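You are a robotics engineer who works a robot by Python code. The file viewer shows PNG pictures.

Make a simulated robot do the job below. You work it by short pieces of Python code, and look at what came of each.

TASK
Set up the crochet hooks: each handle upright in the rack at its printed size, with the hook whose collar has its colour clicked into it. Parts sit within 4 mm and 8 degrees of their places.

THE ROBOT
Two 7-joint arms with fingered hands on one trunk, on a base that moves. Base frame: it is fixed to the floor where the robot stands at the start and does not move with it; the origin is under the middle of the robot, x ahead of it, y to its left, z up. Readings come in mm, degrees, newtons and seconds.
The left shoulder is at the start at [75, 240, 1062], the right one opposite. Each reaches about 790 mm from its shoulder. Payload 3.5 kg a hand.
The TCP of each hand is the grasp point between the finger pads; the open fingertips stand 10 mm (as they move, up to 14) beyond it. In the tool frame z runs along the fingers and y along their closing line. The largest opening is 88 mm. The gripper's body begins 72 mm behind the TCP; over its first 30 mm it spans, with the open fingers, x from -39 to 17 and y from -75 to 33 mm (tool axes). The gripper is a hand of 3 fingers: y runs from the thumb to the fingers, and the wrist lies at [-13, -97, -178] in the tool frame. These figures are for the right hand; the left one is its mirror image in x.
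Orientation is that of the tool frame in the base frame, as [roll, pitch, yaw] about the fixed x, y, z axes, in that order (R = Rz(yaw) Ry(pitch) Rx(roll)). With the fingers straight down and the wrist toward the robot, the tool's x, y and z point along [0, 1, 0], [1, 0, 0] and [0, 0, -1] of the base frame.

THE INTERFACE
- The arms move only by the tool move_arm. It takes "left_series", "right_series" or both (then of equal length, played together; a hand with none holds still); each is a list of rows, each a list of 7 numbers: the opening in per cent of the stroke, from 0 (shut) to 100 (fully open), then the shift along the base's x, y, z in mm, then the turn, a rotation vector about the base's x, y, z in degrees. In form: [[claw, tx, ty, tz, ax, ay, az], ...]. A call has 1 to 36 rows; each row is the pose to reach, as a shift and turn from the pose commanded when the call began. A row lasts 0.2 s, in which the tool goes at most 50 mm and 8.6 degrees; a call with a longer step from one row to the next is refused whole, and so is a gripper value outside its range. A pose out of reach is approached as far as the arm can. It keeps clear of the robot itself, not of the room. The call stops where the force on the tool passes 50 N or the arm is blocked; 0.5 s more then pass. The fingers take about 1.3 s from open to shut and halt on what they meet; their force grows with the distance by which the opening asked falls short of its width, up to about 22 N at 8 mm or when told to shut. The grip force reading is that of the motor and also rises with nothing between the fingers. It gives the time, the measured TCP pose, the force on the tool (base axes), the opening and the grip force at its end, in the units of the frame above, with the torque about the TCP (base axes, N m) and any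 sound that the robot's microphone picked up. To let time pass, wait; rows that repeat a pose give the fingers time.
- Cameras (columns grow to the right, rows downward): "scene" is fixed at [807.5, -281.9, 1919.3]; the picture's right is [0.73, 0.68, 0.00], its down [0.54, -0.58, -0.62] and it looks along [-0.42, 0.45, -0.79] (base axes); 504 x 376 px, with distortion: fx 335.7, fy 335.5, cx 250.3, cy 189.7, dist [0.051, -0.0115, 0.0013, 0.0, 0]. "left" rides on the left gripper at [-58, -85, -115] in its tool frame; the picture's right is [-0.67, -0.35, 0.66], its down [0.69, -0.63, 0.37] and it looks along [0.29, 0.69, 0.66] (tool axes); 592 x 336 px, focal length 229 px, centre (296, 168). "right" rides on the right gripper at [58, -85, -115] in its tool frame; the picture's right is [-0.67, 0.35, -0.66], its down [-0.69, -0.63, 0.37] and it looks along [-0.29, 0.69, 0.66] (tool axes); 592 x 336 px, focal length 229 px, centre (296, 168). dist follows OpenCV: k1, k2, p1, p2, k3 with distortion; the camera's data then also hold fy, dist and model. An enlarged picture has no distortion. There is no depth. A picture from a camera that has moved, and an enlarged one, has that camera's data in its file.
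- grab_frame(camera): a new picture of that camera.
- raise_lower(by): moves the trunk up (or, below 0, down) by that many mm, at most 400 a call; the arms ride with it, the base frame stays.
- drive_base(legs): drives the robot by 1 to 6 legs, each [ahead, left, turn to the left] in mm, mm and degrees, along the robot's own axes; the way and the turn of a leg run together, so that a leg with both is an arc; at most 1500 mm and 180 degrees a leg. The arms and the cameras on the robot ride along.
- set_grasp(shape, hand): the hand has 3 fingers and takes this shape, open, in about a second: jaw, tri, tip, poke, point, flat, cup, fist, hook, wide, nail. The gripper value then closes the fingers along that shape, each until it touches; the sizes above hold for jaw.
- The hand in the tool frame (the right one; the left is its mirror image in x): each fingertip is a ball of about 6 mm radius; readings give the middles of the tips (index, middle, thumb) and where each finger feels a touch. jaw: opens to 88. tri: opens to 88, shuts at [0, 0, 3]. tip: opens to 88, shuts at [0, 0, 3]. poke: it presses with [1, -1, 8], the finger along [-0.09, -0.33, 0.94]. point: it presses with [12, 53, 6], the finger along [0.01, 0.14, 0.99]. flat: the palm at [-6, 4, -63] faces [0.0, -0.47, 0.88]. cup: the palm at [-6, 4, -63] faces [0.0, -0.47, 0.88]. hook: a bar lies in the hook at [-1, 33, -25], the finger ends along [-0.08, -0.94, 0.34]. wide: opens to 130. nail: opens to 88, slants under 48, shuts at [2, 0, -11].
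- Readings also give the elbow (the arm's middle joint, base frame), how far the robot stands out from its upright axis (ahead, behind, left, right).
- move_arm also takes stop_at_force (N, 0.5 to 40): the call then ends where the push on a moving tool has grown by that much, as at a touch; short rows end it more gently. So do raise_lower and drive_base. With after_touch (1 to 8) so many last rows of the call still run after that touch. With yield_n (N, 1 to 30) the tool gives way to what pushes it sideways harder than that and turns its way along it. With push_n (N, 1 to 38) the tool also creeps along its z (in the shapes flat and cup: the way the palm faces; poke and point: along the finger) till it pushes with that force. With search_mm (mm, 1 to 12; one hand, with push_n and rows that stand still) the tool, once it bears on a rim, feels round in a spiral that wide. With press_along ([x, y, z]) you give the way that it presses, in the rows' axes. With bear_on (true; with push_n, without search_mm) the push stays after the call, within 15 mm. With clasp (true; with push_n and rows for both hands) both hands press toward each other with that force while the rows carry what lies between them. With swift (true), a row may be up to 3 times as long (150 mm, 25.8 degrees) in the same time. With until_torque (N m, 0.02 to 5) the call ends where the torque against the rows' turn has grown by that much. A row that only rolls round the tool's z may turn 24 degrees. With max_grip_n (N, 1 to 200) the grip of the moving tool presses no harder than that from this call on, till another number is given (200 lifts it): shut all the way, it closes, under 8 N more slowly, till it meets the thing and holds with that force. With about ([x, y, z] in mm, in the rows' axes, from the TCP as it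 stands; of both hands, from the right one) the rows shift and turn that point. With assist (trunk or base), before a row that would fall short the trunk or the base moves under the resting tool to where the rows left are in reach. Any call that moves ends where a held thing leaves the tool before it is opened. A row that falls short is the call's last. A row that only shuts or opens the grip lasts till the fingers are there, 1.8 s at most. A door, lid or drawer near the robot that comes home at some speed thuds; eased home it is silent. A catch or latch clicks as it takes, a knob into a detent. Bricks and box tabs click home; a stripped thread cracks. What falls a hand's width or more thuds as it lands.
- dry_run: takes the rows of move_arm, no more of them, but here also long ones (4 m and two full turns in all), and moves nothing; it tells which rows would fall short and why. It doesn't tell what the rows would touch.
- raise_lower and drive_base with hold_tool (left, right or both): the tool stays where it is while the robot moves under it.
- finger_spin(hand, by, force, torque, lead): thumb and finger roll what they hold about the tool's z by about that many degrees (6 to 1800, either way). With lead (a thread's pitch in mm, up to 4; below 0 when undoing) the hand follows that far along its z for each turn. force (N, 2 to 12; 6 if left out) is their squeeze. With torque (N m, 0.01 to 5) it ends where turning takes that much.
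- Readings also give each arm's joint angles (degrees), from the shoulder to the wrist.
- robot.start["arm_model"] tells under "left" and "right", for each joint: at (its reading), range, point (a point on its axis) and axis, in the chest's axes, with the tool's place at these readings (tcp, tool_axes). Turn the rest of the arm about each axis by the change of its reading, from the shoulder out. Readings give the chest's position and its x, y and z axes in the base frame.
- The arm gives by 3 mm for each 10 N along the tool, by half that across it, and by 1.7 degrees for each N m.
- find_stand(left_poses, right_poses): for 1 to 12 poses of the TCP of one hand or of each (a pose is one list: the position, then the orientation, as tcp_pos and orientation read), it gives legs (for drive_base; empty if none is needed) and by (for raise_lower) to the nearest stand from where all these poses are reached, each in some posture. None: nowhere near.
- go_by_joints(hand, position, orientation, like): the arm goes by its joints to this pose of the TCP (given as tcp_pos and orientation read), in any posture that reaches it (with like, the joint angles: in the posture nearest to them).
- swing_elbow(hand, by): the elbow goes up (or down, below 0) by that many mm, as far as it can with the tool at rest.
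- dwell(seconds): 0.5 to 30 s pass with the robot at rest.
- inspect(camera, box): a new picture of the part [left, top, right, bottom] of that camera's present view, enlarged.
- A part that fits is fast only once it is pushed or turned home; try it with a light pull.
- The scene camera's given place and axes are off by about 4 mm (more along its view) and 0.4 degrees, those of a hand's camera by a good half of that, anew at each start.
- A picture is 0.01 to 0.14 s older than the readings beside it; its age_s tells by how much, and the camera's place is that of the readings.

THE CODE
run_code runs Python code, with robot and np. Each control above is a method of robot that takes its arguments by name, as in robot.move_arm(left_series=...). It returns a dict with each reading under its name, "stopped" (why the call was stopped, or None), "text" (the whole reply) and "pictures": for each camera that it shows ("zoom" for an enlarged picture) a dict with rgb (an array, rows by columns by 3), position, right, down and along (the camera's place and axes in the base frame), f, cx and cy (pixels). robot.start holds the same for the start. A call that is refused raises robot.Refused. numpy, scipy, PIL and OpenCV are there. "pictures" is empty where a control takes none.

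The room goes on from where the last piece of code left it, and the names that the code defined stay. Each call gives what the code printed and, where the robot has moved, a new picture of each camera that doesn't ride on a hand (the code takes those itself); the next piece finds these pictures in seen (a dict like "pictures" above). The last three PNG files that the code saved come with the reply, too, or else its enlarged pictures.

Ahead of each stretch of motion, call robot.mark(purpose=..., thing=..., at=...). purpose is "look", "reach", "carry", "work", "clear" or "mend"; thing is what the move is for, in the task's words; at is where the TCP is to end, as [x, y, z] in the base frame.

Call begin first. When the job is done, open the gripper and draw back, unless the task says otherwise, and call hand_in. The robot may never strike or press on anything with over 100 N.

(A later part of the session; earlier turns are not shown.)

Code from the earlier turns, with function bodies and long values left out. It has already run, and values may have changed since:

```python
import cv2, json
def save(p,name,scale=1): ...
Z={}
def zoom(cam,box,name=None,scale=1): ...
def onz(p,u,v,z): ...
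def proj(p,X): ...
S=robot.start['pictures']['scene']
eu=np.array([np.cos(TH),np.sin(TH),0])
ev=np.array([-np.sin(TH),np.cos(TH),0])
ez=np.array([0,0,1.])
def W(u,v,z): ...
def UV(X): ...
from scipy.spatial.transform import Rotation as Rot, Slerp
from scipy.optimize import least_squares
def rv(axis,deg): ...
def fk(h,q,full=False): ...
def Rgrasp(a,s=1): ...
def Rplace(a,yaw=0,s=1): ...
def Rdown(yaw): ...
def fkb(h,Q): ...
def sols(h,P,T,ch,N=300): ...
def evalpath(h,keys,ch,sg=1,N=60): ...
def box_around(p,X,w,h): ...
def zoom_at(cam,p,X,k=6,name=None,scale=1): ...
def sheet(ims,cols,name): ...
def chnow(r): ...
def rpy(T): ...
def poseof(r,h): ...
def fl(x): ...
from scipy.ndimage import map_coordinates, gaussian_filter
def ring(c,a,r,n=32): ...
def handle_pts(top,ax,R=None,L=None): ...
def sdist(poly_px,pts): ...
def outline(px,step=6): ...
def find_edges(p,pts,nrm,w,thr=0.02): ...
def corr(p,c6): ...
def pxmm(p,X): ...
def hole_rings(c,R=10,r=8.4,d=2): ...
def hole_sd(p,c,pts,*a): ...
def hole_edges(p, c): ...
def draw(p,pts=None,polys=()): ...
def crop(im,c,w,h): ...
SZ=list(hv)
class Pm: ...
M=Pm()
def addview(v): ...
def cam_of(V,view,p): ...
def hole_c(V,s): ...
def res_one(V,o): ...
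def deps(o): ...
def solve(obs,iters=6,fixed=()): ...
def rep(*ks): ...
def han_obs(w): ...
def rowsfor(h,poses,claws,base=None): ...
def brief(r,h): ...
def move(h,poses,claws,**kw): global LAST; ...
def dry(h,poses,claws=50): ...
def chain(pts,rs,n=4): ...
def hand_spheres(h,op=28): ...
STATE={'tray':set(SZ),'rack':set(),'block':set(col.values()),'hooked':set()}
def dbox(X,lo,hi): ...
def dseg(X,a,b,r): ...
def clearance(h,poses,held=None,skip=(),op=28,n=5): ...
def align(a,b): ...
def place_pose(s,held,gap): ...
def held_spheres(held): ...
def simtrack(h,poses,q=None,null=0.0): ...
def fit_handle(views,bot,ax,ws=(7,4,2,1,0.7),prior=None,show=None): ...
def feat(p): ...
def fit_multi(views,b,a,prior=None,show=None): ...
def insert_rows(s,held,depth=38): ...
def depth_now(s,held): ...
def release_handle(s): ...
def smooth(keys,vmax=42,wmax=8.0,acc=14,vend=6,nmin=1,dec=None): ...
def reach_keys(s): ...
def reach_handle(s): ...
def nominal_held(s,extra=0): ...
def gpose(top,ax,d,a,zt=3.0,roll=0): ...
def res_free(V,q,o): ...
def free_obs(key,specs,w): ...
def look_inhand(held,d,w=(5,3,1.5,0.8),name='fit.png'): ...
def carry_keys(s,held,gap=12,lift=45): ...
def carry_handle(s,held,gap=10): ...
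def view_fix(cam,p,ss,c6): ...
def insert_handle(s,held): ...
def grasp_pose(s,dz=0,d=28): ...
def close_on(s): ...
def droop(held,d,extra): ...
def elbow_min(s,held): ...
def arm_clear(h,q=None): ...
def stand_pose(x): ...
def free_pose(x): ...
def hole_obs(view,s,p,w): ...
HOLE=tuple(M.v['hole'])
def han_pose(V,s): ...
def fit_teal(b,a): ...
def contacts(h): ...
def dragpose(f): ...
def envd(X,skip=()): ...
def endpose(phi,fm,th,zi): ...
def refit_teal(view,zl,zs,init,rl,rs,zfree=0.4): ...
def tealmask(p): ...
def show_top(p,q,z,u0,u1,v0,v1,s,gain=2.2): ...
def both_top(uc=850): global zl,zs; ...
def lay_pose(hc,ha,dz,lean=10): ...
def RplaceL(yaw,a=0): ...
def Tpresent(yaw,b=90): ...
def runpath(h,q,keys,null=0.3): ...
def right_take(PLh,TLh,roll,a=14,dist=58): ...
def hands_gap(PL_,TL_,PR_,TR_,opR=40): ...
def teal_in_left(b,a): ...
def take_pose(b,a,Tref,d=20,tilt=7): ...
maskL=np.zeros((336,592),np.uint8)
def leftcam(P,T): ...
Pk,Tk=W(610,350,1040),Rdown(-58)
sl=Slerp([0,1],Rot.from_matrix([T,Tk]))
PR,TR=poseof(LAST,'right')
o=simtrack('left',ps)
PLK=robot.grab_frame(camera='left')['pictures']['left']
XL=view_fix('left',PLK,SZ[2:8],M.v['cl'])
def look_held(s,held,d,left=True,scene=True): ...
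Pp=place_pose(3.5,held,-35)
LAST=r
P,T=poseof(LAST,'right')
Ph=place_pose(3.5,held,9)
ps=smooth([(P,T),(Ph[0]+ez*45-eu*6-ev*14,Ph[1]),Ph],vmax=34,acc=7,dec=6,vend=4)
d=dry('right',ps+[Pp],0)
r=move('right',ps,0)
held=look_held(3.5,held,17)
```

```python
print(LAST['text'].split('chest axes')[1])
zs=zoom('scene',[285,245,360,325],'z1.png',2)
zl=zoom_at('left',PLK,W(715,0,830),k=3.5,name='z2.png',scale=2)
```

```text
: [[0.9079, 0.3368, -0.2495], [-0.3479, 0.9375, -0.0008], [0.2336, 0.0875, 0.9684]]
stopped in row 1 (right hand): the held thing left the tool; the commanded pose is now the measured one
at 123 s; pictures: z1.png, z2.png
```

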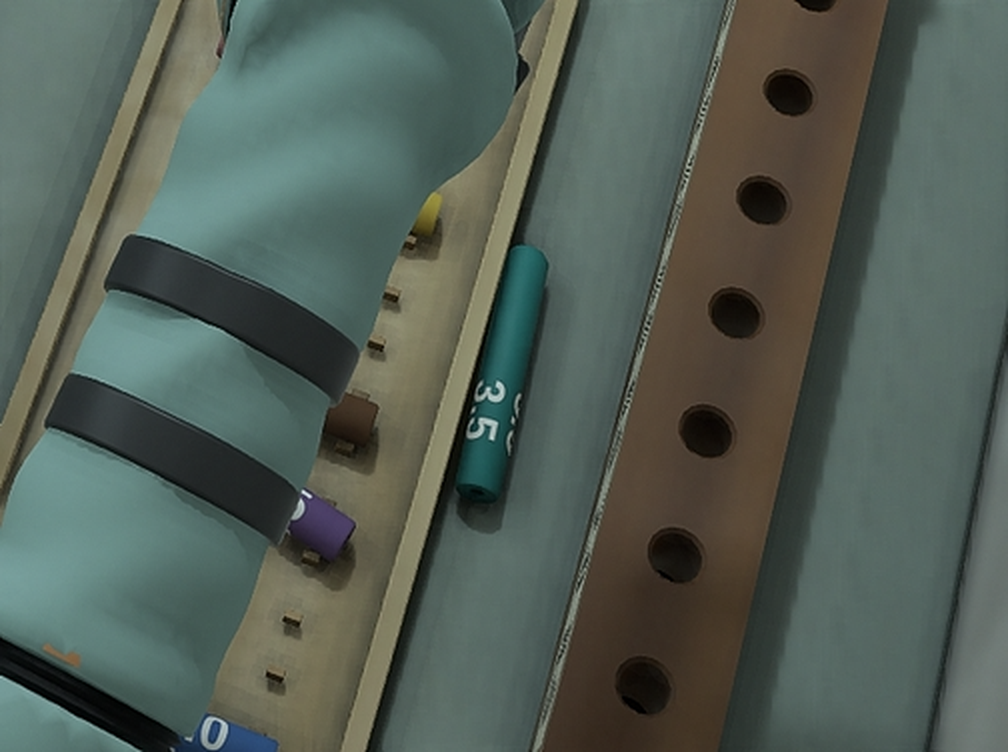

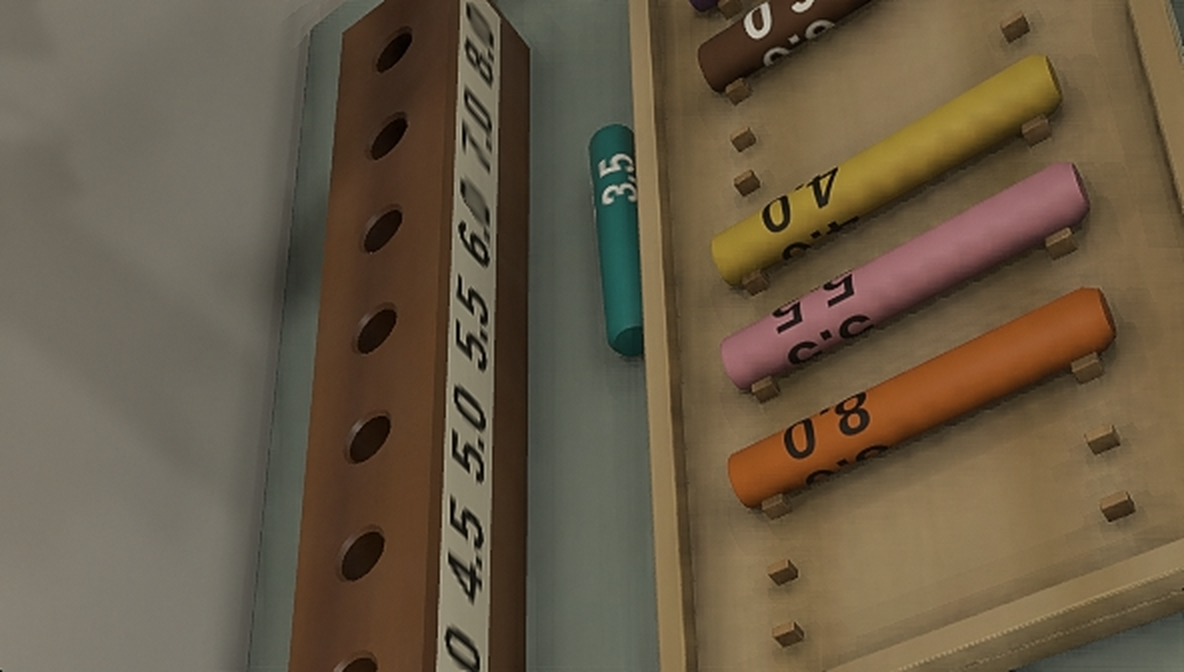

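```python
qs=cam_of(M.v,'s',zs);ql=corr(zl,M.v['cl']+XL)
b=onz(qs,529/2,262/2,827.5);t=onz(qs,477/2,490/2,827.5);a=(t-b)/np.linalg.norm(t-b)
b,a=fit_handle([(zs,qs,[(-10,105)]),(zl,ql,[(-10,105)])],t-a*95,a,ws=(3,1.5,0.8),show=5.0);print(UV(b),UV(b+a*95))
print('tray outer top edge',[UV(onz(qs,u/2,v/2,835.5)) for u,v in [(578,0),(470,410),(367,750)]])
print('tray corner',UV(onz(corr(PLK,M.v['cl']+XL),694/2,290/2,835.5)),UV(onz(cam_of(M.v,'s',Z['s_h1']),736/2,142/2,835.5)))
ch=chnow(LAST)
for g in [(697,192)]:
    keys=[(W(*g,830),Rdown(0)),(W(*g,900),Rdown(0)),(W(773,176,960),Rplace(3,30)),(W(773,176,912),Rplace(3,30))]
    Q,el,mg=sols('right',*keys[0],ch);m=Q[:,5]<0;Q,el=Q[m],el[m];o=np.argsort(el[:,2])
    for i in o[::max(1,len(o)//7)]: print(Q[i].round(0),UV(el[i]).round(0),runpath('right',Q[i],keys,0.05))
```

```text
fit: n [85, 62] med 0.21
[702.8   8.4 827.9] [709.6 -86.4 827.3]
tray outer top edge [array([694.6, 112.8, 835.5]), array([699.4, -62. , 835.5]), array([ 698.6, -188.3,  835.5])]
tray corner [689.8 167.6 835.5] [694.3 165.3 835.5]
[  63.  -20.  -35.   79.   31. -129.   99.] [488. -50. 877.] (23, 2, 0, 25, array([ 91.,  34., -87.,  97., -43., -25.,  49.]))
[  67.  -16.  -40.   79.   41. -131.  106.] [509. -65. 886.] (0, 2, 6, 27, array([ 93.,  34., -90.,  97., -44., -27.,  53.]))
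[  79.   -5.  -53.   80.   61. -129.  121.] [556. -93. 928.] (0, 16, 31, 33, array([ 101.,   33., -100.,   97.,  -46.,  -35.,   67.]))
[  83.   -3.  -58.   80.   66. -127.  124.] [568. -99. 945.] (0, 20, 45, 35, array([ 103.,   32., -102.,   97.,  -46.,  -37.,   70.]))
[ 100.    5.  -77.   80.   81. -110.  132.] [ 598. -107. 1030.] (0, 28, 46, 44, array([ 112.,   29., -114.,   96.,  -43.,  -47.,   84.]))
[114.   6. -92.  81.  89. -93. 133.] [ 596.  -94. 1097.] (0, 23, 46, 54, array([ 120.,   25., -124.,   96.,  -38.,  -56.,   94.]))
[117.   6. -95.  81.  91. -90. 133.] [ 593.  -90. 1108.] (0, 21, 45, 55, array([ 121.,   24., -126.,   96.,  -37.,  -58.,   97.]))
[ 127.    4. -106.   80.   96.  -77.  133.] [ 576.  -70. 1149.] (0, 14, 45, 62, array([ 126.,   20., -133.,   96.,  -33.,  -64.,  104.]))
[ 141.   -2. -122.   80.  107.  -57.  128.] [ 533.  -29. 1194.] (0, 5, 45, 57, array([ 131.,   14., -140.,   95.,  -27.,  -72.,  113.]))
at 123 s; pictures: fit.png
```

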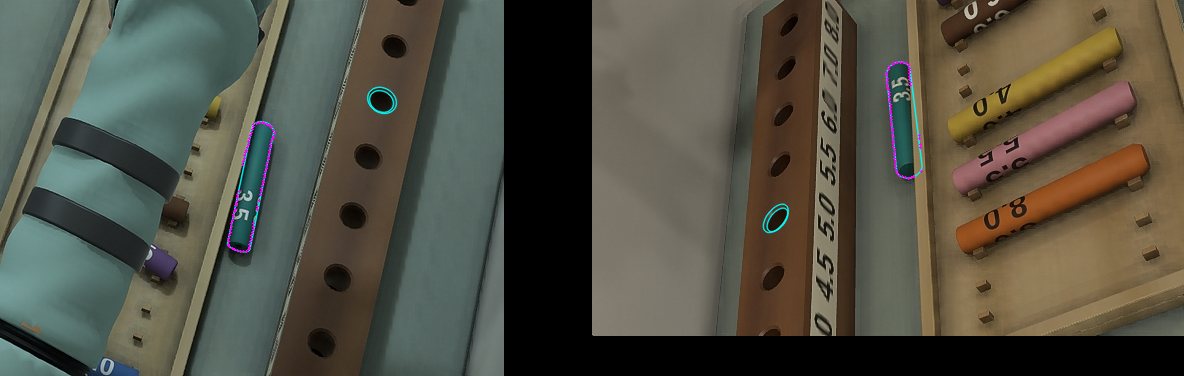

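```python
_e2=envd
def envd(X,skip=()):
    D=_e2(X,skip);D['rimfar']=dbox(X,[686,-285,800],[697,166,835.5]);D['trayfloor']=dbox(X,[545,-285,800],[696,166,828])
    return {k:v for k,v in D.items() if k not in skip}
TP=Rgrasp(0);Ps=W(714.5,-153,832.5)
P,T=poseof(LAST,'right');sl=Slerp([0,1],Rot.from_matrix([T,TP]))
ps=smooth([(P,T),(W(722,-70,1000),sl(0.65).as_matrix()),(Ps+ez*65,TP),(Ps+ez*12,TP)],dec=6,vend=4)
Pe=W(710,112,832.5)
print(clearance('right',ps+[(Ps,TP),(Pe,TP)],op=78,n=6));d=dry('right',ps+[(Ps,TP),((Ps+Pe)/2,TP),(Pe,TP)],88);print(d)
o=simtrack('right',ps+[(Ps,TP),((Ps+Pe)/2,TP),(Pe,TP)]);print([(x[0],arm_clear('right',x[0])[0]) for x in o[-3:]])
assert d.startswith('every')
robot.mark(purpose='mend',thing='handle 3.5',at=fl(Pe))
r=move('right',ps,88,max_grip_n=7);contacts('right')
zs=zoom_at('scene',S,W(712,-90,835),k=8,name='z1.png',scale=1.5);zl=zoom_at('left',PLK,W(712,-90,835),k=6,name='z2.png',scale=1.5)
```

```text
[('index', 'rimL', -2, 18), ('index', 'rimfar', 1, 18), ('index', 'trayfloor', 3, 18), ('index', 'table', 3, 17), ('middle', 'table', 3, 17), ('thumb', 'table', 4, 17)]
every row is in reach
right fingertips at the last pose, as now bent (base frame): [[621.0, 354.0, 829.0], [633.0, 360.0, 830.0], [628.0, 352.0, 830.0]]
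[(array([ 87.,  72., -81., 101., -73.,  59., 107.]), (101, 'wall')), (array([ 95.,  55., -84., 100., -82.,  52., 130.]), (99, 'rack')), (array([101.,  33., -86.,  86., -87.,  49., 143.]), (94, 'rack'))]
 t 127.4 stop None uvz [ 714.4 -153.6  842.6] F [-0.2  0.2 -0.6] w 78.6 g 0.1 q [ 79.  72. -66. 102. -82.  67. 109.] elb [ 509. -439. 1061.]
   > right joints allow a turn about the tool's z of: [30.0, -310.0]
  tips [[5.7, 40.7, 4.2], [-9.1, 45.4, 3.1], [0.6, -46.0, 1.8]] [array([ 708.8, -112.8,  838.5]), array([ 723.6, -108.1,  839.6]), array([ 713.9, -199.5,  840.7])]
  touch []
at 127 s; pictures: scene, z1.png, z2.png
```

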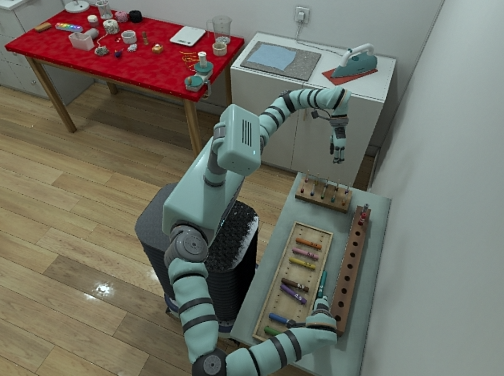

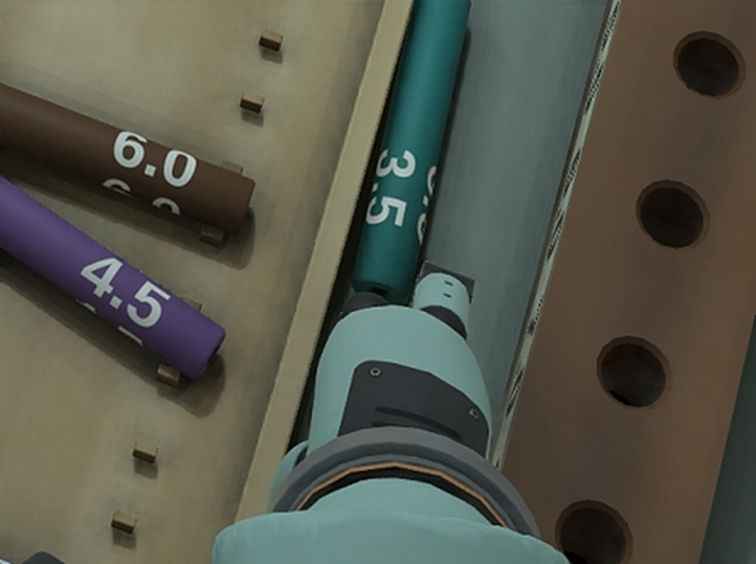

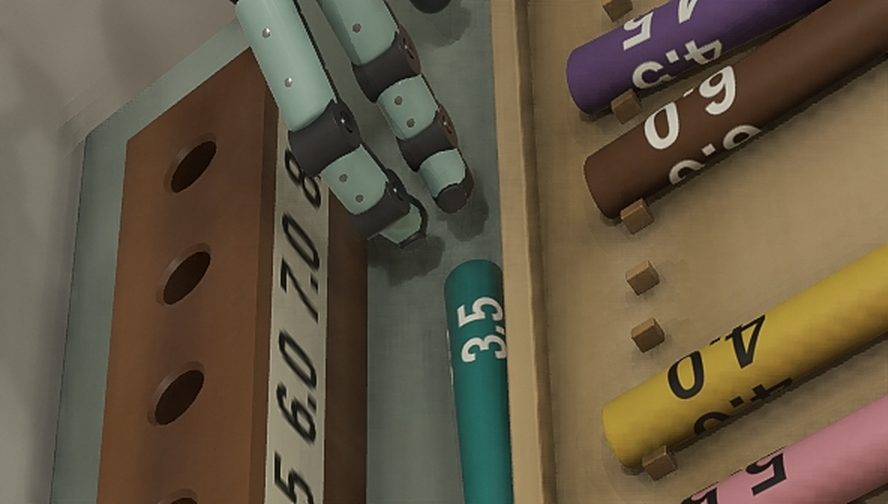

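```python
P,T=poseof(LAST,'right')
keys=[(P,T),(W(714.8,-150,833),TP),(W(714.5,-135,832),TP),(W(713,-60,832),TP),(W(711.2,48,832),TP)]
ps=smooth(keys,vmax=11,acc=2,dec=3,vend=3);print(len(ps))
r=move('right',ps[:36],88,stop_at_force=4);contacts('right')
zs=zoom_at('scene',S,W(705,140,835),k=7,name='z1.png',scale=1.5);zl=zoom_at('left',PLK,W(705,140,835),k=3.5,name='z2.png',scale=1.5)
```

```text
21
 t 136.2 stop None uvz [711.1  48.1 832.7] F [ 0.4  0.2 -0.2] w 78.6 g 0.0 q [ 90.  42. -74.  95. -97.  60. 139.] elb [ 600. -306. 1041.]
   > right joints allow a turn about the tool's z of: [20.0, -330.0]
  tips [[5.7, 40.7, 4.2], [-9.1, 45.4, 3.1], [0.6, -46.0, 1.8]] [array([705.5,  88.9, 828.5]), array([720.4,  93.5, 829.5]), array([710.4,   2.1, 831. ])]
  touch []
at 136 s; pictures: scene, z1.png, z2.png
```

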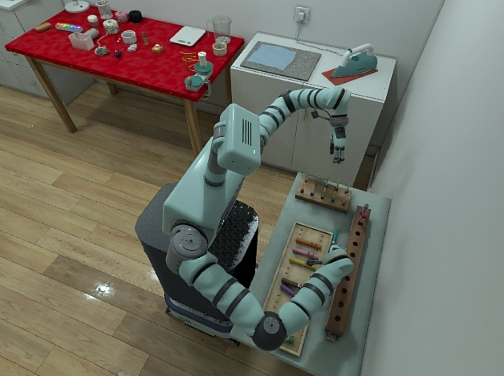

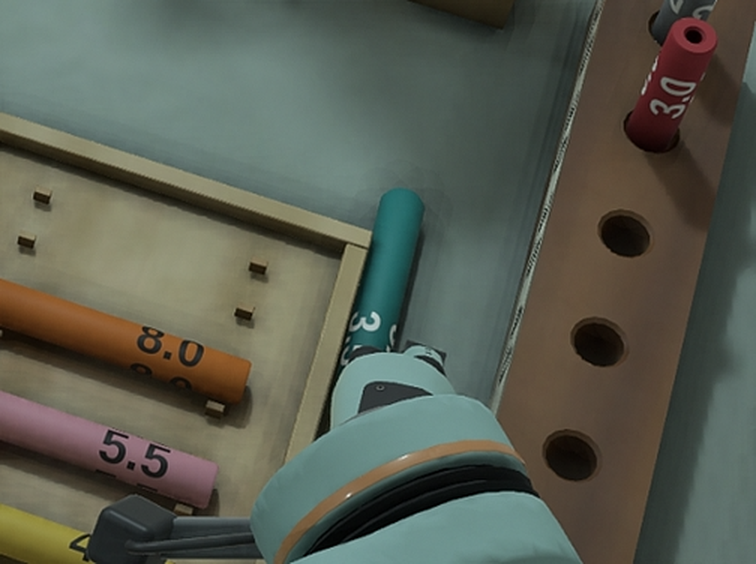

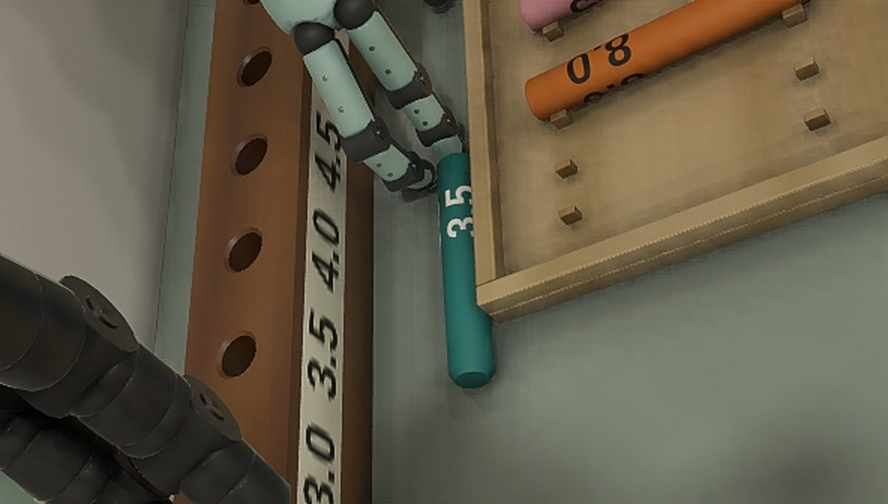

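```python
P,T=poseof(LAST,'right')
ps=smooth([(P,T),(W(711,118,832.3),TP)],vmax=9,acc=3,dec=2,vend=2)
r=move('right',ps,88,stop_at_force=4)
zs=zoom_at('scene',S,W(700,205,835),k=8);zl=zoom_at('left',PLK,W(700,205,830),k=3.5)
qs=cam_of(M.v,'s',zs);ql=corr(zl,M.v['cl']+XL)
sheet([show_top(zs,qs,827.5,650,760,140,290,6,1.4),show_top(zl,ql,827.5,650,760,140,290,6,1.4)],2,'z1.png')
```

```text
t 139.5 stop None uvz [711.2 119.1 832.2] F [ 0.8  0.5 -0.2] w 78.6 g 0.0 q [  94.   31.  -75.   86. -100.   59.  144.] elb [ 613. -248. 1038.]
   > right joints allow a turn about the tool's z of: [10.0, -70.0]
at 140 s; pictures: scene, z1.png
```

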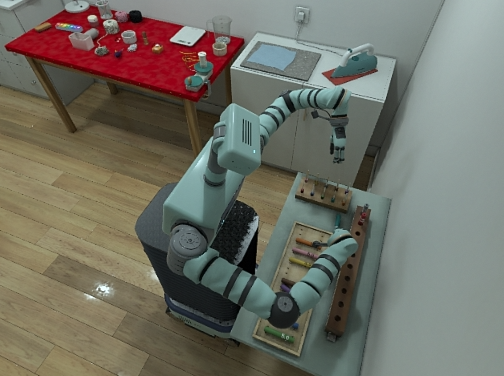

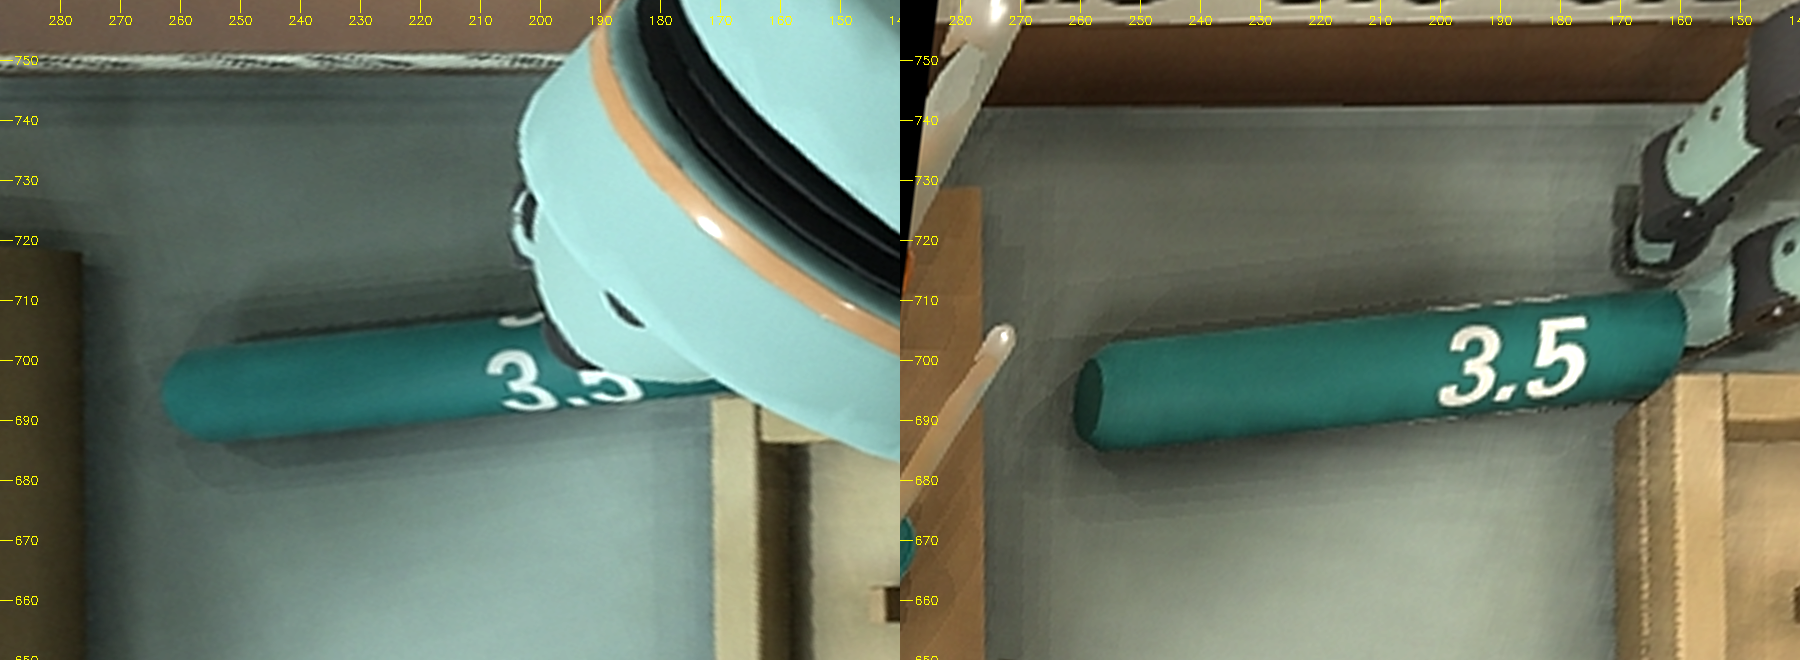

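```python
bT,aT=fit_handle([(zs,qs,[(-10,45)]),(zl,ql,[(-10,90)])],W(693.5,259,827.5),(W(9,-94.5,0))/np.hypot(9,94.5),ws=(2,1,0.7));print(UV(bT),UV(bT+aT*95))
aT[2]=0;aT/=np.linalg.norm(aT);bT[2]=827.5
PgT,TgT=gpose(bT+aT*95,aT,23,0,zt=2.4);print(UV(PgT),UV(TgT[:,1]))
ch=chnow(LAST);P,T=poseof(LAST,'right')
def jpath(h,q0,q1,n=14):
    out=[]
    for t in np.linspace(0,1,n):
        p,T=fk(h,q0+(q1-q0)*t);out.append((ch[0]+ch[1]@p,ch[1]@T))
    return out
for zl_,zh in [(920,960),(960,1000)]:
    Pl=W(705,105,zl_);q0=simtrack('right',smooth([(P,T),(Pl,T)]))[-1][0]
    Ph=np.r_[PgT[:2],zh];Q,el,mg=sols('right',Ph,TgT,ch);m=Q[:,5]<0;Q,el,mg=Q[m],el[m],mg[m];i=np.argmin(abs(el[:,2]-(1075+(zh-830)*0.45)));q1=Q[i]
    jp=jpath('right',q0,q1);print(q0,q1,UV(el[i]),clearance('right',jp,n=3));print(np.array([UV(p[0]) for p in jp[::2]]).round(0).tolist())
    print(min(hands_gap(*poseof(LAST,'left'),*p)[0] for p in jp),runpath('right',q1,[(Ph,TgT),(PgT,TgT),(PgT+ez*70,TgT),(W(773,176,960),Rplace(3,30)),(W(773,176,912),Rplace(3,30))],0.05))
```

```text
fit: n [61, 109] med 0.07
[693.8 258.6 827.3] [703.8 164.2 825.3]
[701.6 187.1 829.9] [1.  0.1 0. ]
[101.  36. -70.  90. -95.  67. 143.] [ 114.4   12.9  -70.2   83.7   97.2 -112.2  123.9] [ 603.1 -122.5 1118.4] [('middle', 'rack3.0', 45, 12), ('index', 'rack3.0', 47, 12), ('middle', 'rack', 54, 0)]
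[[701.0, 107.0, 921.0], [667.0, 201.0, 996.0], [673.0, 260.0, 1080.0], [717.0, 284.0, 1126.0], [763.0, 281.0, 1108.0], [772.0, 257.0, 1044.0], [732.0, 214.0, 980.0]]
(52, 'index', 'cam') (0, 32, 46, 41, array([ 109.,   31., -110.,   97.,  -44.,  -43.,   79.]))
[105.  37. -69.  89. -93.  71. 142.] [ 119.2   14.   -68.5   81.6  102.5 -113.7  122.4] [ 597.5 -121.2 1145.4] [('middle', 'wall', 61, 9), ('index', 'wall', 68, 10), ('index', 'rack3.0', 80, 13)]
[[702.0, 104.0, 956.0], [666.0, 200.0, 1033.0], [671.0, 259.0, 1122.0], [715.0, 283.0, 1171.0], [764.0, 280.0, 1154.0], [774.0, 257.0, 1088.0], [733.0, 214.0, 1021.0]]
(61, 'palm', 'index') (0, 32, 46, 41, array([ 110.,   31., -111.,   97.,  -44.,  -44.,   80.]))
at 140 s; pictures: none, as the robot has not moved
```

```python
Pl=W(706,105,915)
ps=smooth([(P,T),(P-ev*5+ez*14,T),(Pl,T)],vmax=30,vend=12)
r=move('right',ps,[88]+[27]*(len(ps)-1))
Ph=np.r_[PgT[:2],925];Q,el,mg=sols('right',Ph,TgT,ch);m=Q[:,5]<0;Q,el,mg=Q[m],el[m],mg[m];i=np.argmin(abs(el[:,2]-1105));q1=Q[i]
jp=jpath('right',np.array(r['right_joint angles']),q1,20);print(q1,clearance('right',jp,n=3),min(hands_gap(*poseof(LAST,'left'),*p)[0] for p in jp))
try:
    r=robot.go_by_joints(hand='right',position=fl(Ph),orientation=rpy(TgT),like=fl(q1));LAST=r;brief(r,'right')
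except robot.Refused as e: print('refused',e)
```

```text
t 140.9 stop None uvz [705.6 104.9 915.3] F [ 0.   0.1 -0.1] w 24.9 g 5.3 q [101.  36. -70.  91. -96.  67. 144.] elb [ 614. -264. 1086.]
   > right joints allow a turn about the tool's z of: [10.0, -90.0]
[ 110.    11.6  -71.4   84.7   92.2 -111.1  124.7] [('middle', 'rack3.0', 19, 17), ('index', 'rack3.0', 21, 18), ('index', 'rack2.5', 39, 17)] (50, 'middle', 'index')
 t 144.4 stop None uvz [700.9 185.3 926. ] F [0.  0.1 0.4] w 23.1 g 0.0 q [ 111.   12.  -72.   86.   93. -110.  126.] elb [ 606. -127. 1101.]
at 144 s; pictures: scene
```

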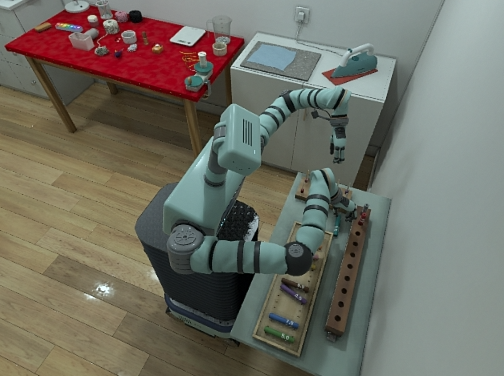

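```python
_hs=hand_spheres
def hand_spheres(h,op=28):
    o=_hs(h,op);o['cam'][0,3]=18;return o
pr=robot.grab_frame(camera='right')['pictures']['right']
zr=zoom_at('right',pr,bT+aT*45,k=2.6);zs=zoom_at('scene',S,bT+aT*45,k=9);zl=zoom_at('left',PLK,bT+aT*45,k=3.5)
b,a=fit_handle([(zr,corr(zr,M.v['cr']),[(-10,60)]),(zs,cam_of(M.v,'s',zs),[(45,105)]),(zl,corr(zl,M.v['cl']+XL),[(-10,70)])],bT,aT,ws=(2.5,1.2,0.7),show=3.5);print(UV(b),UV(b+a*95))
PgT,TgT=gpose(bT+aT*95,aT,23,3,zt=2.5);PgT=PgT-eu*0.8;print(UV(PgT),clearance('right',[(PgT,TgT)],op=23,n=6,skip=('table',)))
P,T=poseof(LAST,'right')
if np.linalg.norm((b-bT)[:2])<2:
    ps=smooth([(P,T),(PgT+ez*45,TgT),(PgT+ez*14,TgT)],vmax=25,dec=6,vend=5)
    r=move('right',ps,27)
    r=move('right',[(PgT+ez*z,TgT) for z in (10,6,3,1,-0.3,-1.2)],27,stop_at_force=2.5);contacts('right')
```

```text
fit: n [93, 56, 92] med 0.29
[692.1 259.2 828.8] [703.1 164.8 827.3]
[700.8 186.9 830. ] [('middle', 'rack', 3, 0), ('index', 'rack', 5, 0), ('thumb', 'rimL', 10, 0), ('thumb', 'trayfloor', 12, 0), ('thumb', 'rimfar', 13, 0), ('middle', 'rimL', 17, 0)]
 t 146.0 stop None uvz [700.1 189.3 844.1] F [-2.2  0.1  0.7] w 23.1 g 0.1 q [ 102.   11.  -78.   87.   80. -102.  126.] elb [ 609. -130. 1047.]
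   > right_touch: [-, [-10.2, 47.6, -26.5], -]
   > right joints allow a turn about the tool's z of: [40.0, -140.0]
 t 147.2 stop stopped in row 3 (right hand): the force on the tool changed by as much as was asked; the commanded pose now lies on the row's line, as far along as the tool got uvz [700.3 186.9 837.5] F [-3.3 -0.2 -0.6] w 23.0 g 0.1 q [ 101.   11.  -78.   87.   79. -102.  127.] elb [ 606. -132. 1041.]
   > right_touch: [-, [-10.4, 47.1, -27.2], -]
   > right joints allow a turn about the tool's z of: [40.0, -140.0]
   > stopped in row 3 (right hand): the force on the tool changed by as much as was asked; the commanded pose now lies on the row's line, as far along as the tool got
  tips [[5.4, 17.6, 4.2], [-9.2, 17.4, 2.5], [-0.6, -18.3, 1.7]] [array([717.2, 194.3, 833.6]), array([718.5, 179.7, 834.6]), array([682.1, 184.5, 835.7])]
  touch [None, array([748.3, 180.2, 864.2]), None]
at 147 s; pictures: scene, fit.png
```

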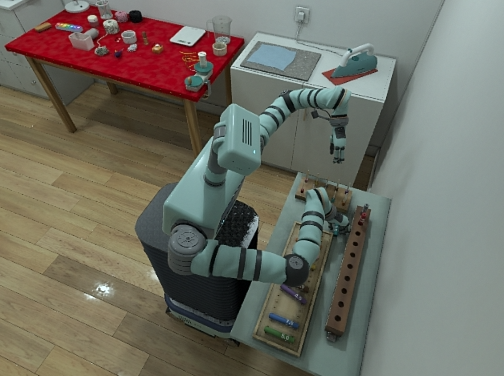

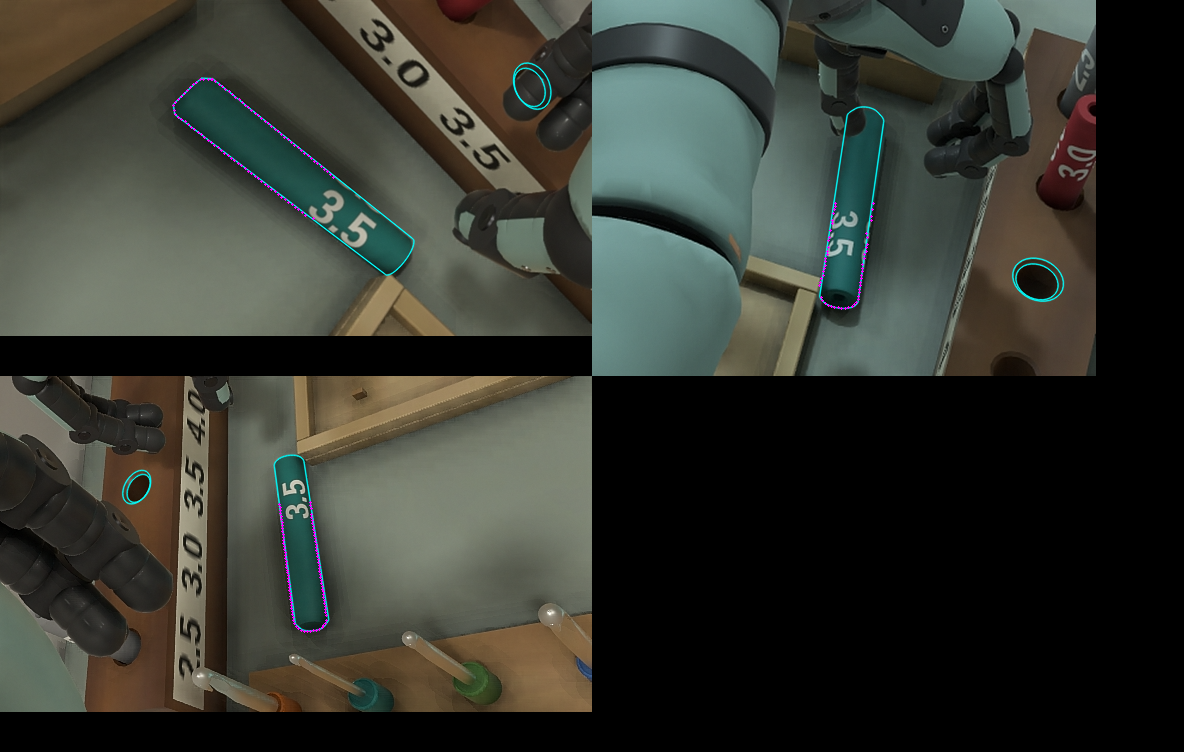

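```python
TgT2=rv(ev,-1.5)@TgT;print(UV(TgT2[:,2])*57)
Pg2=PgT-eu*2.6
r=move('right',[(Pg2+ez*z,TgT2) for z in (7.5,5,3,1,-0.3,-1.2)],27,stop_at_force=2.5);contacts('right')
```

```text
[  1.2   3.  -56.9]
 t 148.9 stop stopped in row 6 (right hand): the force on the tool changed by as much as was asked; the commanded pose now lies on the row's line, as far along as the tool got uvz [700.1 186.5 830.6] F [-0.1 -0.3  2.4] w 23.4 g 0.0 q [ 100.   11.  -79.   88.   77. -102.  128.] elb [ 608. -136. 1036.]
   > right_touch: [-, [-13.1, 16.4, 9.6], [3.4, -20.9, 10.3]]
   > right joints allow a turn about the tool's z of: [40.0, -140.0]
   > stopped in row 6 (right hand): the force on the tool changed by as much as was asked; the commanded pose now lies on the row's line, as far along as the tool got
  tips [[5.4, 17.6, 4.2], [-9.1, 18.6, 3.5], [-0.6, -18.3, 1.7]] [array([717.1, 193.9, 827. ]), array([719.6, 179.6, 827. ]), array([682. , 184. , 828.5])]
  touch [None, array([717.9, 175.7, 820.6]), array([679.1, 188.2, 820.1])]
at 149 s; pictures: scene
```

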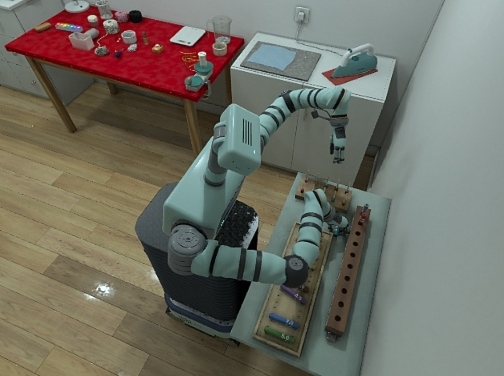

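```python
def grip_report(h):
    r=LAST;t=r.get(h+'_touch');tips=np.array(r[h+'_fingertips'])
    ok=t is not None and all(x is not None and not isinstance(x,str) and len(x)==3 for x in t)
    if ok:
        t=np.array(t,float);dz=t[:,2]-tips[:,2];print('  tips',tips.tolist(),'contact minus tip z',dz,'mean %.1f'%((dz[0]*.65+dz[1]*.35+dz[2])/2),'span %.1f'%(tips[0,1]*.65+tips[1,1]*.35-tips[2,1]))
    else: print('  not three contacts',t)
    return ok
P,T=poseof(LAST,'right')
r=move('right',[(P+ez*0.6,T)]*4,0,max_grip_n=7);grip_report('right')
P,T=poseof(LAST,'right')
def look_inhand(held,d,w=(5,3,1.5,0.8),name='fit.png',sg=2.0):
    P,T=poseof(LAST,'right');p=robot.grab_frame(camera='right')['pictures']['right']
    a=T@held[1];b=P+T@held[0]-a*95
    zr=zoom_at('right',p,b+a*40,k=2.0);q=corr(zr,M.v['cr'])
    # use the camera's own pose for the tool, so that reading noise cancels
    Rc=np.stack([p['right'],p['down'],p['along']],1);u_,_,vt=np.linalg.svd(Rc@np.linalg.inv(RCAM));T=u_@vt;P=p['position']-T@PCAM
    tips=np.array(LAST['right_fingertips']);g=P+T@np.array([0,(tips[2,1]+0.65*tips[0,1]+0.35*tips[1,1])/2,2.8])
    b,a=fit_handle([(zr,q,[(-10,95-d-14)])],b,a,ws=w,prior=(g,sg),show=8.0)
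    bt,at=T.T@(b-P),T.T@a
    print('  in tool: top',bt+at*95,'axis',at*100,'tilt %.1f'%np.degrees(np.arctan2(-at[2],-at[0])),'axis at x=0',bt-at*bt[0]/at[0])
    return (bt+at*95,at)
p0=robot.start['pictures']['right'];P_,T_=poseof(robot.start,'right')
RCAM=T_.T@np.stack([p0['right'],p0['down'],p0['along']],1);PCAM=T_.T@(p0['position']-P_);print(RCAM.round(3).tolist(),PCAM)
held=look_inhand((T.T@(bT+aT*95-P),T.T@aT),23)
```

```text
t 150.8 stop None uvz [699.1 185.6 831. ] F [-0.1  0.5 -0.5] w 11.3 g 6.8 q [ 100.   11.  -79.   88.   77. -102.  128.] elb [ 609. -131. 1036.]
   > left_mean force: [0.21, -0.18, 0.07]
   > right_mean force: [0.11, 0.39, 0.21]
   > right_touch: [[5.4, 5.5, 4.1], [-8.5, 6.7, 4.6], [-0.7, -8.9, 3.1]]
   > right joints allow a turn about the tool's z of: [40.0, -140.0]
  tips [[6.4, 10.5, 3.4], [-8.6, 12.3, 2.6], [1.0, -14.2, 1.8]] contact minus tip z [0.7 2.  1.3] mean 1.2 span 25.3
[[-0.669, -0.686, -0.287], [0.349, -0.631, 0.693], [-0.656, 0.363, 0.661]] [  59.   -86.5 -115. ]
  fit: n [32] med 0.17
  in tool: top [-21.3  -1.4   8.7] axis [-99.3   7.3   9.2] tilt -5.3 axis at x=0 [ 0.  -3.   6.7]
at 151 s; pictures: scene, fit.png
```

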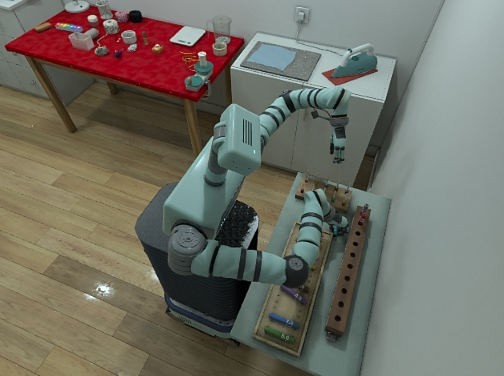

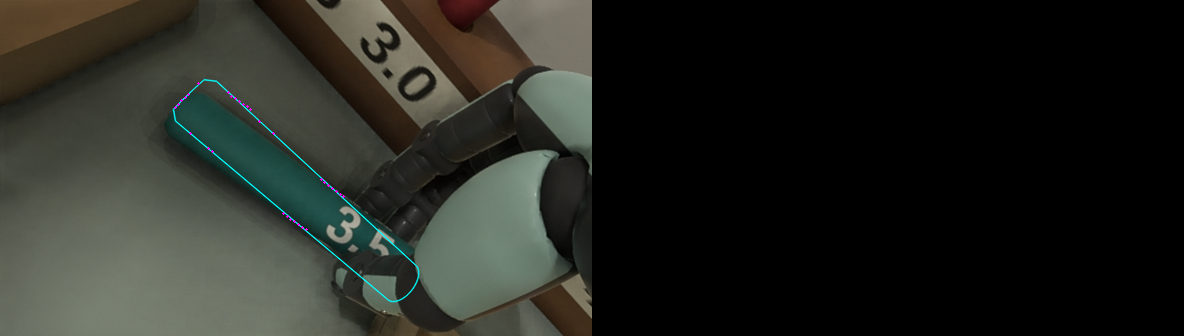

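```python
PCAM=np.array([58.,-85,-115])
def chroma(p):
    if '_c' not in p:
        im=gaussian_filter(p['rgb'].astype(float),(1.0,1.0,0))+4;p['_c']=im/im.sum(2,keepdims=True)
    return p['_c']
def find_edges_c(p,pts,nrm,w,c0):
    C=chroma(p);H,Wd=C.shape[:2];ts=np.arange(-w,w+0.01,0.5);G=pts[:,None]+ts[None,:,None]*nrm[:,None]
    ok=(G[...,0].min(1)>1)&(G[...,0].max(1)<Wd-2)&(G[...,1].min(1)>1)&(G[...,1].max(1)<H-2)
    V=np.stack([map_coordinates(C[...,c],[G[...,1],G[...,0]],order=1,mode='nearest') for c in range(3)],-1)
    d=np.linalg.norm(V-c0,axis=2);g=d[:,6:]-d[:,:-6];tt=ts[3:-3];i=g.argmax(1);ok&=(g.max(1)>0.012)&(i>0)&(i<g.shape[1]-1)
    return (pts+tt[i][:,None]*nrm)[ok]
def fit_handle(views,bot,ax,ws=(7,4,2,1,0.7),prior=None,show=None,usec=True):
    bot=bot.copy();ax=ax.copy()
    for w in ws:
        E=[]
        for p,q,rngs in views:
            pts3=handle_pts(bot+ax*95,ax);kk=pxmm(q,bot+ax*45)
            pts,nr=outline(proj(q,pts3),max(3,kk*1.5))
            if usec and w>1.1:
                ts=np.concatenate([np.linspace(max(lo,4),min(hi,91),12) for lo,hi in rngs]);uv=proj(q,bot+ts[:,None]*ax).round().astype(int);H,Wd=p['rgb'].shape[:2]
                uv=uv[(uv[:,0]>=0)&(uv[:,0]<Wd)&(uv[:,1]>=0)&(uv[:,1]<H)];c0=np.median(chroma(p)[uv[:,1],uv[:,0]],0) if len(uv) else np.ones(3)/3
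                e=find_edges_c(p,pts,nr,max(4,kk*w),c0)
            else: e=find_edges(p,pts,nr,max(3,kk*w),0.008)
            tt=np.linspace(-10,105,116);ap=proj(q,bot+tt[:,None]*ax);t=tt[np.linalg.norm(e[:,None]-ap[None],axis=2).argmin(1)] if len(e) else np.zeros(0)
            m=np.zeros(len(e),bool)
            for lo,hi in rngs: m|=(t>=lo)&(t<=hi)
            E.append((e[m],kk))
        b1=np.cross(ax,eu+0.3*ev+0.2*ez);b1/=np.linalg.norm(b1);b2=np.cross(ax,b1)
        def un(x):
            a=ax+(x[3]*b1+x[4]*b2)/60;return bot+x[:3],a/np.linalg.norm(a)
        def f(x):
            b,a=un(x);r=[sdist(proj(q,handle_pts(b+a*95,a)),e)/kk for (p,q,_),(e,kk) in zip(views,E) if len(e)]
            r.append(x*0.03)
            if prior is not None:
                g,sg=prior;d=g-b;r.append((d-a*(d@a))*0.3/sg*2)
            return np.concatenate(r)
        sol=least_squares(f,np.zeros(5),loss='cauchy',f_scale=max(0.25,w/5),x_scale=1.0);bot,ax=un(sol.x)
    r=f(sol.x);print('  fit: n',[len(e) for e,_ in E],'med',np.median(abs(r)).round(2))
    if show: sheet([draw(p,e,[proj(q,handle_pts(bot+ax*95,ax))]+([proj(q,x) for x in hole_rings(hole_c(M.v,show),*HOLE)] if show in SZ and pxmm(q,hole_c(M.v,show))>0 else [])) for (p,q,_),(e,kk) in zip(views,E)],2,'fit.png')
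    return bot,ax
held=look_inhand((np.array([-22,-1.5,1.8]),np.array([-0.9986,0.0,-0.052])),23,w=(6,4,2,1.3,0.7))
```

```text
fit: n [93] med 0.04
  in tool: top [-22.4   0.4   1.2] axis [-99.4   7.8  -7.9] tilt 4.5 axis at x=0 [ 0.  -1.3  3. ]
at 151 s; pictures: fit.png
```

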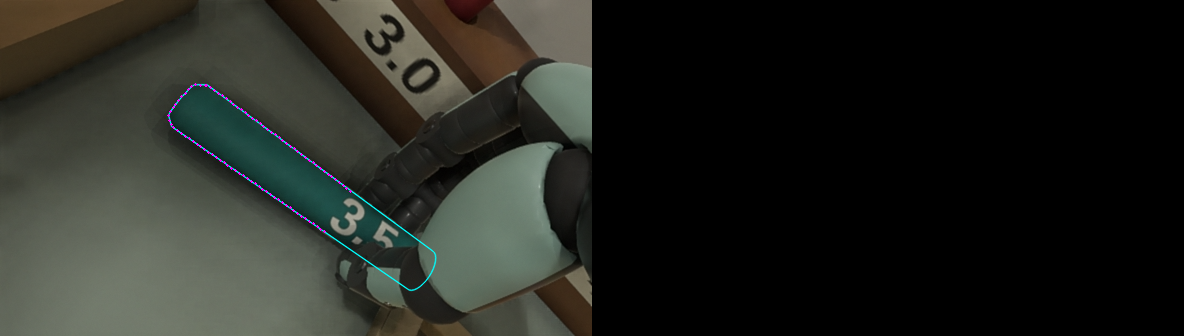

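```python
A=4
def carry_handle(s,held,gap=9,keys=None):
    assert LAST['right_grasp_force']>5 and 9<LAST['right_grip_width']<17
    ps=smooth(keys or carry_keys(s,held,gap),dec=8,acc=9)
    STATE['tray'].discard(s)
    cl=clearance('right',ps[3:],held_spheres(held),n=3,op=16);Pp=place_pose(s,held,-34);cl2=clearance('right',[Pp],n=3,op=28)
    o=simtrack('right',ps+[Pp]);ac=min(arm_clear('right',x[0])[0] for x in o[::2]+o[-1:])
    d=dry('right',ps+[Pp],0);print(len(ps),cl,cl2,ac,o[-1][0],d.split('\n')[0])
    assert cl[0][2]>=5 and cl2[0][2]>=3 and ac[0]>=12 and d.startswith('every row is in reach'),d
    robot.mark(purpose='carry',thing=f'handle {s}',at=fl(Pp[0]))
    r=move('right',ps,0);return r
P,T=poseof(LAST,'right');Ph,Th=place_pose(3.5,held,9);sl=Slerp([0,1],Rot.from_matrix([T,Th]))
keys=[(P,T),(P+ez*45-eu*3,T),(W(700,178,935),sl(0.35).as_matrix()),(W(745,168,968),sl(0.85).as_matrix()),(Ph,Th)]
r=carry_handle(3.5,held,keys=keys)
if grip_report('right'): held=look_held(3.5,held,22)
```

```text
21 [('held', 'rack', 7, 17), ('index', 'rack3.0', 27, 17), ('cam', 'rack', 29, 17)] [('cam', 'rimfar', 3, 0), ('cam', 'trayfloor', 10, 0), ('middle', 'rack3.0', 14, 0)] (44, 'tray4.0') [ 109.   31. -110.   97.  -45.  -45.   85.] every row is in reach
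 t 155.5 stop None uvz [772.3 175.3 951. ] F [ 0.8 -0.2 -0.4] w 11.3 g 6.9 q [ 115.   34. -110.  100.  -41.  -44.   86.] elb [ 612. -230. 1134.]
   > right_touch: [[5.0, 5.9, 3.6], [-8.6, 5.8, 4.1], [0.9, -10.1, 3.3]]
   > right joints allow a turn about the tool's z of: [160.0, -60.0]
  tips [[5.4, 9.3, 4.0], [-8.9, 11.0, 2.7], [1.4, -13.9, 1.9]] contact minus tip z [-0.4  1.4  1.4] mean 0.8 span 23.8
  view fix [-0.1 -0.3 -0.   0.  -0.1  0. ] [28, 35]
  fit: n [57] med 0.33
  right only [-10.  -16.2   9.9] lean [ 9.2 11.3]
  fit: n [56, 42, 40] med 0.15
  bottom-hole [ -7.2 -14.9   9.1] lean [6.3 8.9] in tool [-0.  -3.6  0.7] [-98.2  16.2   9.6]
at 155 s; pictures: scene, fit.png
```

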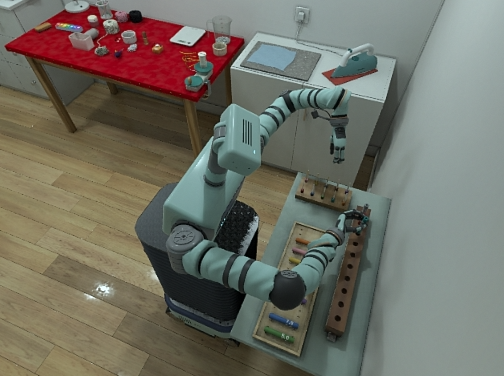

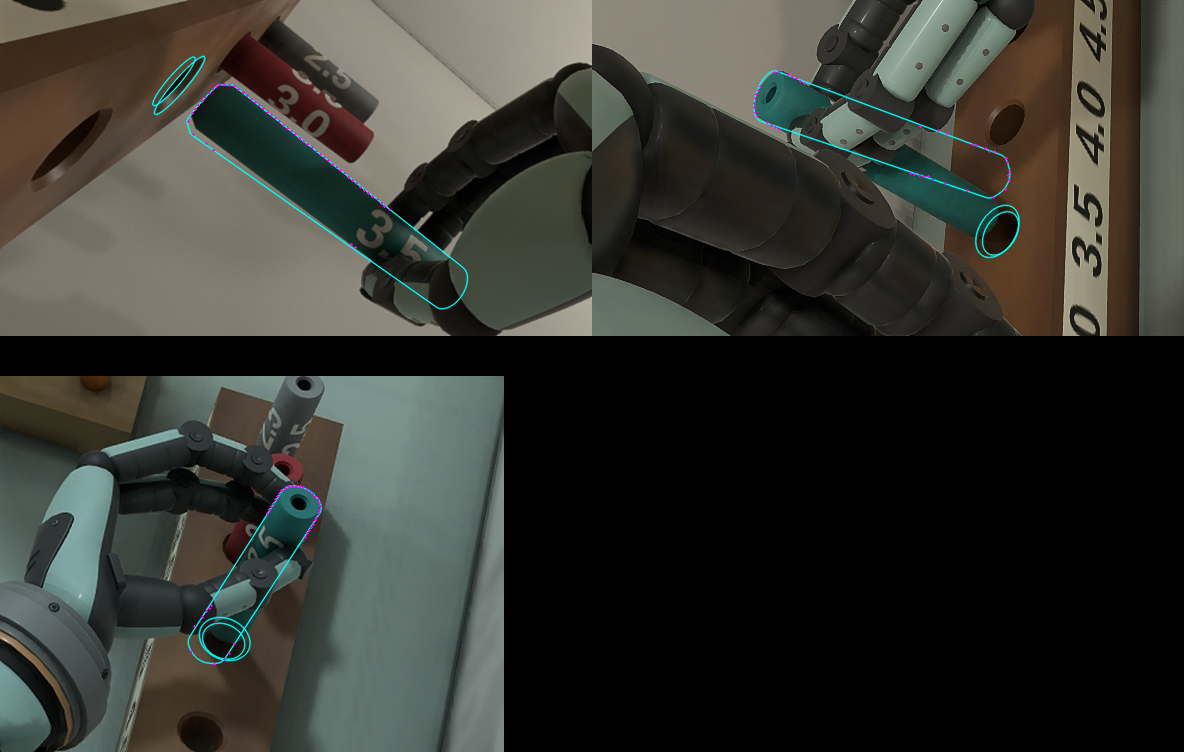

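```python
import inspect as _ins
held=(np.array([-22.4,0.4,1.2]),np.array([-0.994,0.078,-0.079]));held=(held[0],held[1]/np.linalg.norm(held[1]))
P,T=poseof(LAST,'right')
p=robot.grab_frame(camera='right')['pictures']['right']
s=3.5;d=22
i=SZ.index(s);x=view_fix('right',p,SZ[i:i+2],M.v['cr'])
a=T@held[1];b=P+T@held[0]-a*95
print('pred',UV(b-hole_c(M.v,s)),UV(a)[:2]*57.3)
zr=zoom_at('right',p,b+a*32,k=2.1);views=[(zr,corr(zr,M.v['cr']+x),[(-10,95-d-14)])]
zl=zoom_at('left',PLK,b+a*42,k=5.5);views.append((zl,corr(zl,M.v['cl']+XL),[(-10,40),(95-d+10,105)]))
zs=zoom_at('scene',S,b+a*42,k=9);views.append((zs,cam_of(M.v,'s',zs),[(-10,25),(95-d+8,105)]))
tips=np.array(LAST['right_fingertips']);g=P+T@np.array([0,(tips[2,1]+0.65*tips[0,1]+0.35*tips[1,1])/2,2.0])
b1,a1=fit_handle(views,b,a,ws=(3,2,1.2,0.8),prior=(g,2.0),show=s,usec=False)
print('  bottom-hole',UV(b1-hole_c(M.v,s)),'lean',UV(a1)[:2]*57.3,'in tool',T.T@(b1+a1*(95-d)-P),T.T@a1*100)
```

```text
view fix [-0.1 -0.3 -0.   0.  -0.1  0. ] [28, 35]
pred [ 1.5 -0.   8.2] [ 0.1 -0.3]
  fit: n [94, 83, 51] med 0.09
  bottom-hole [-1.3 -0.8  7.5] lean [ 2.6 -0.2] in tool [ 0.2 -2.   3. ] [-99.7   5.9  -4.1]
at 155 s; pictures: fit.png
```

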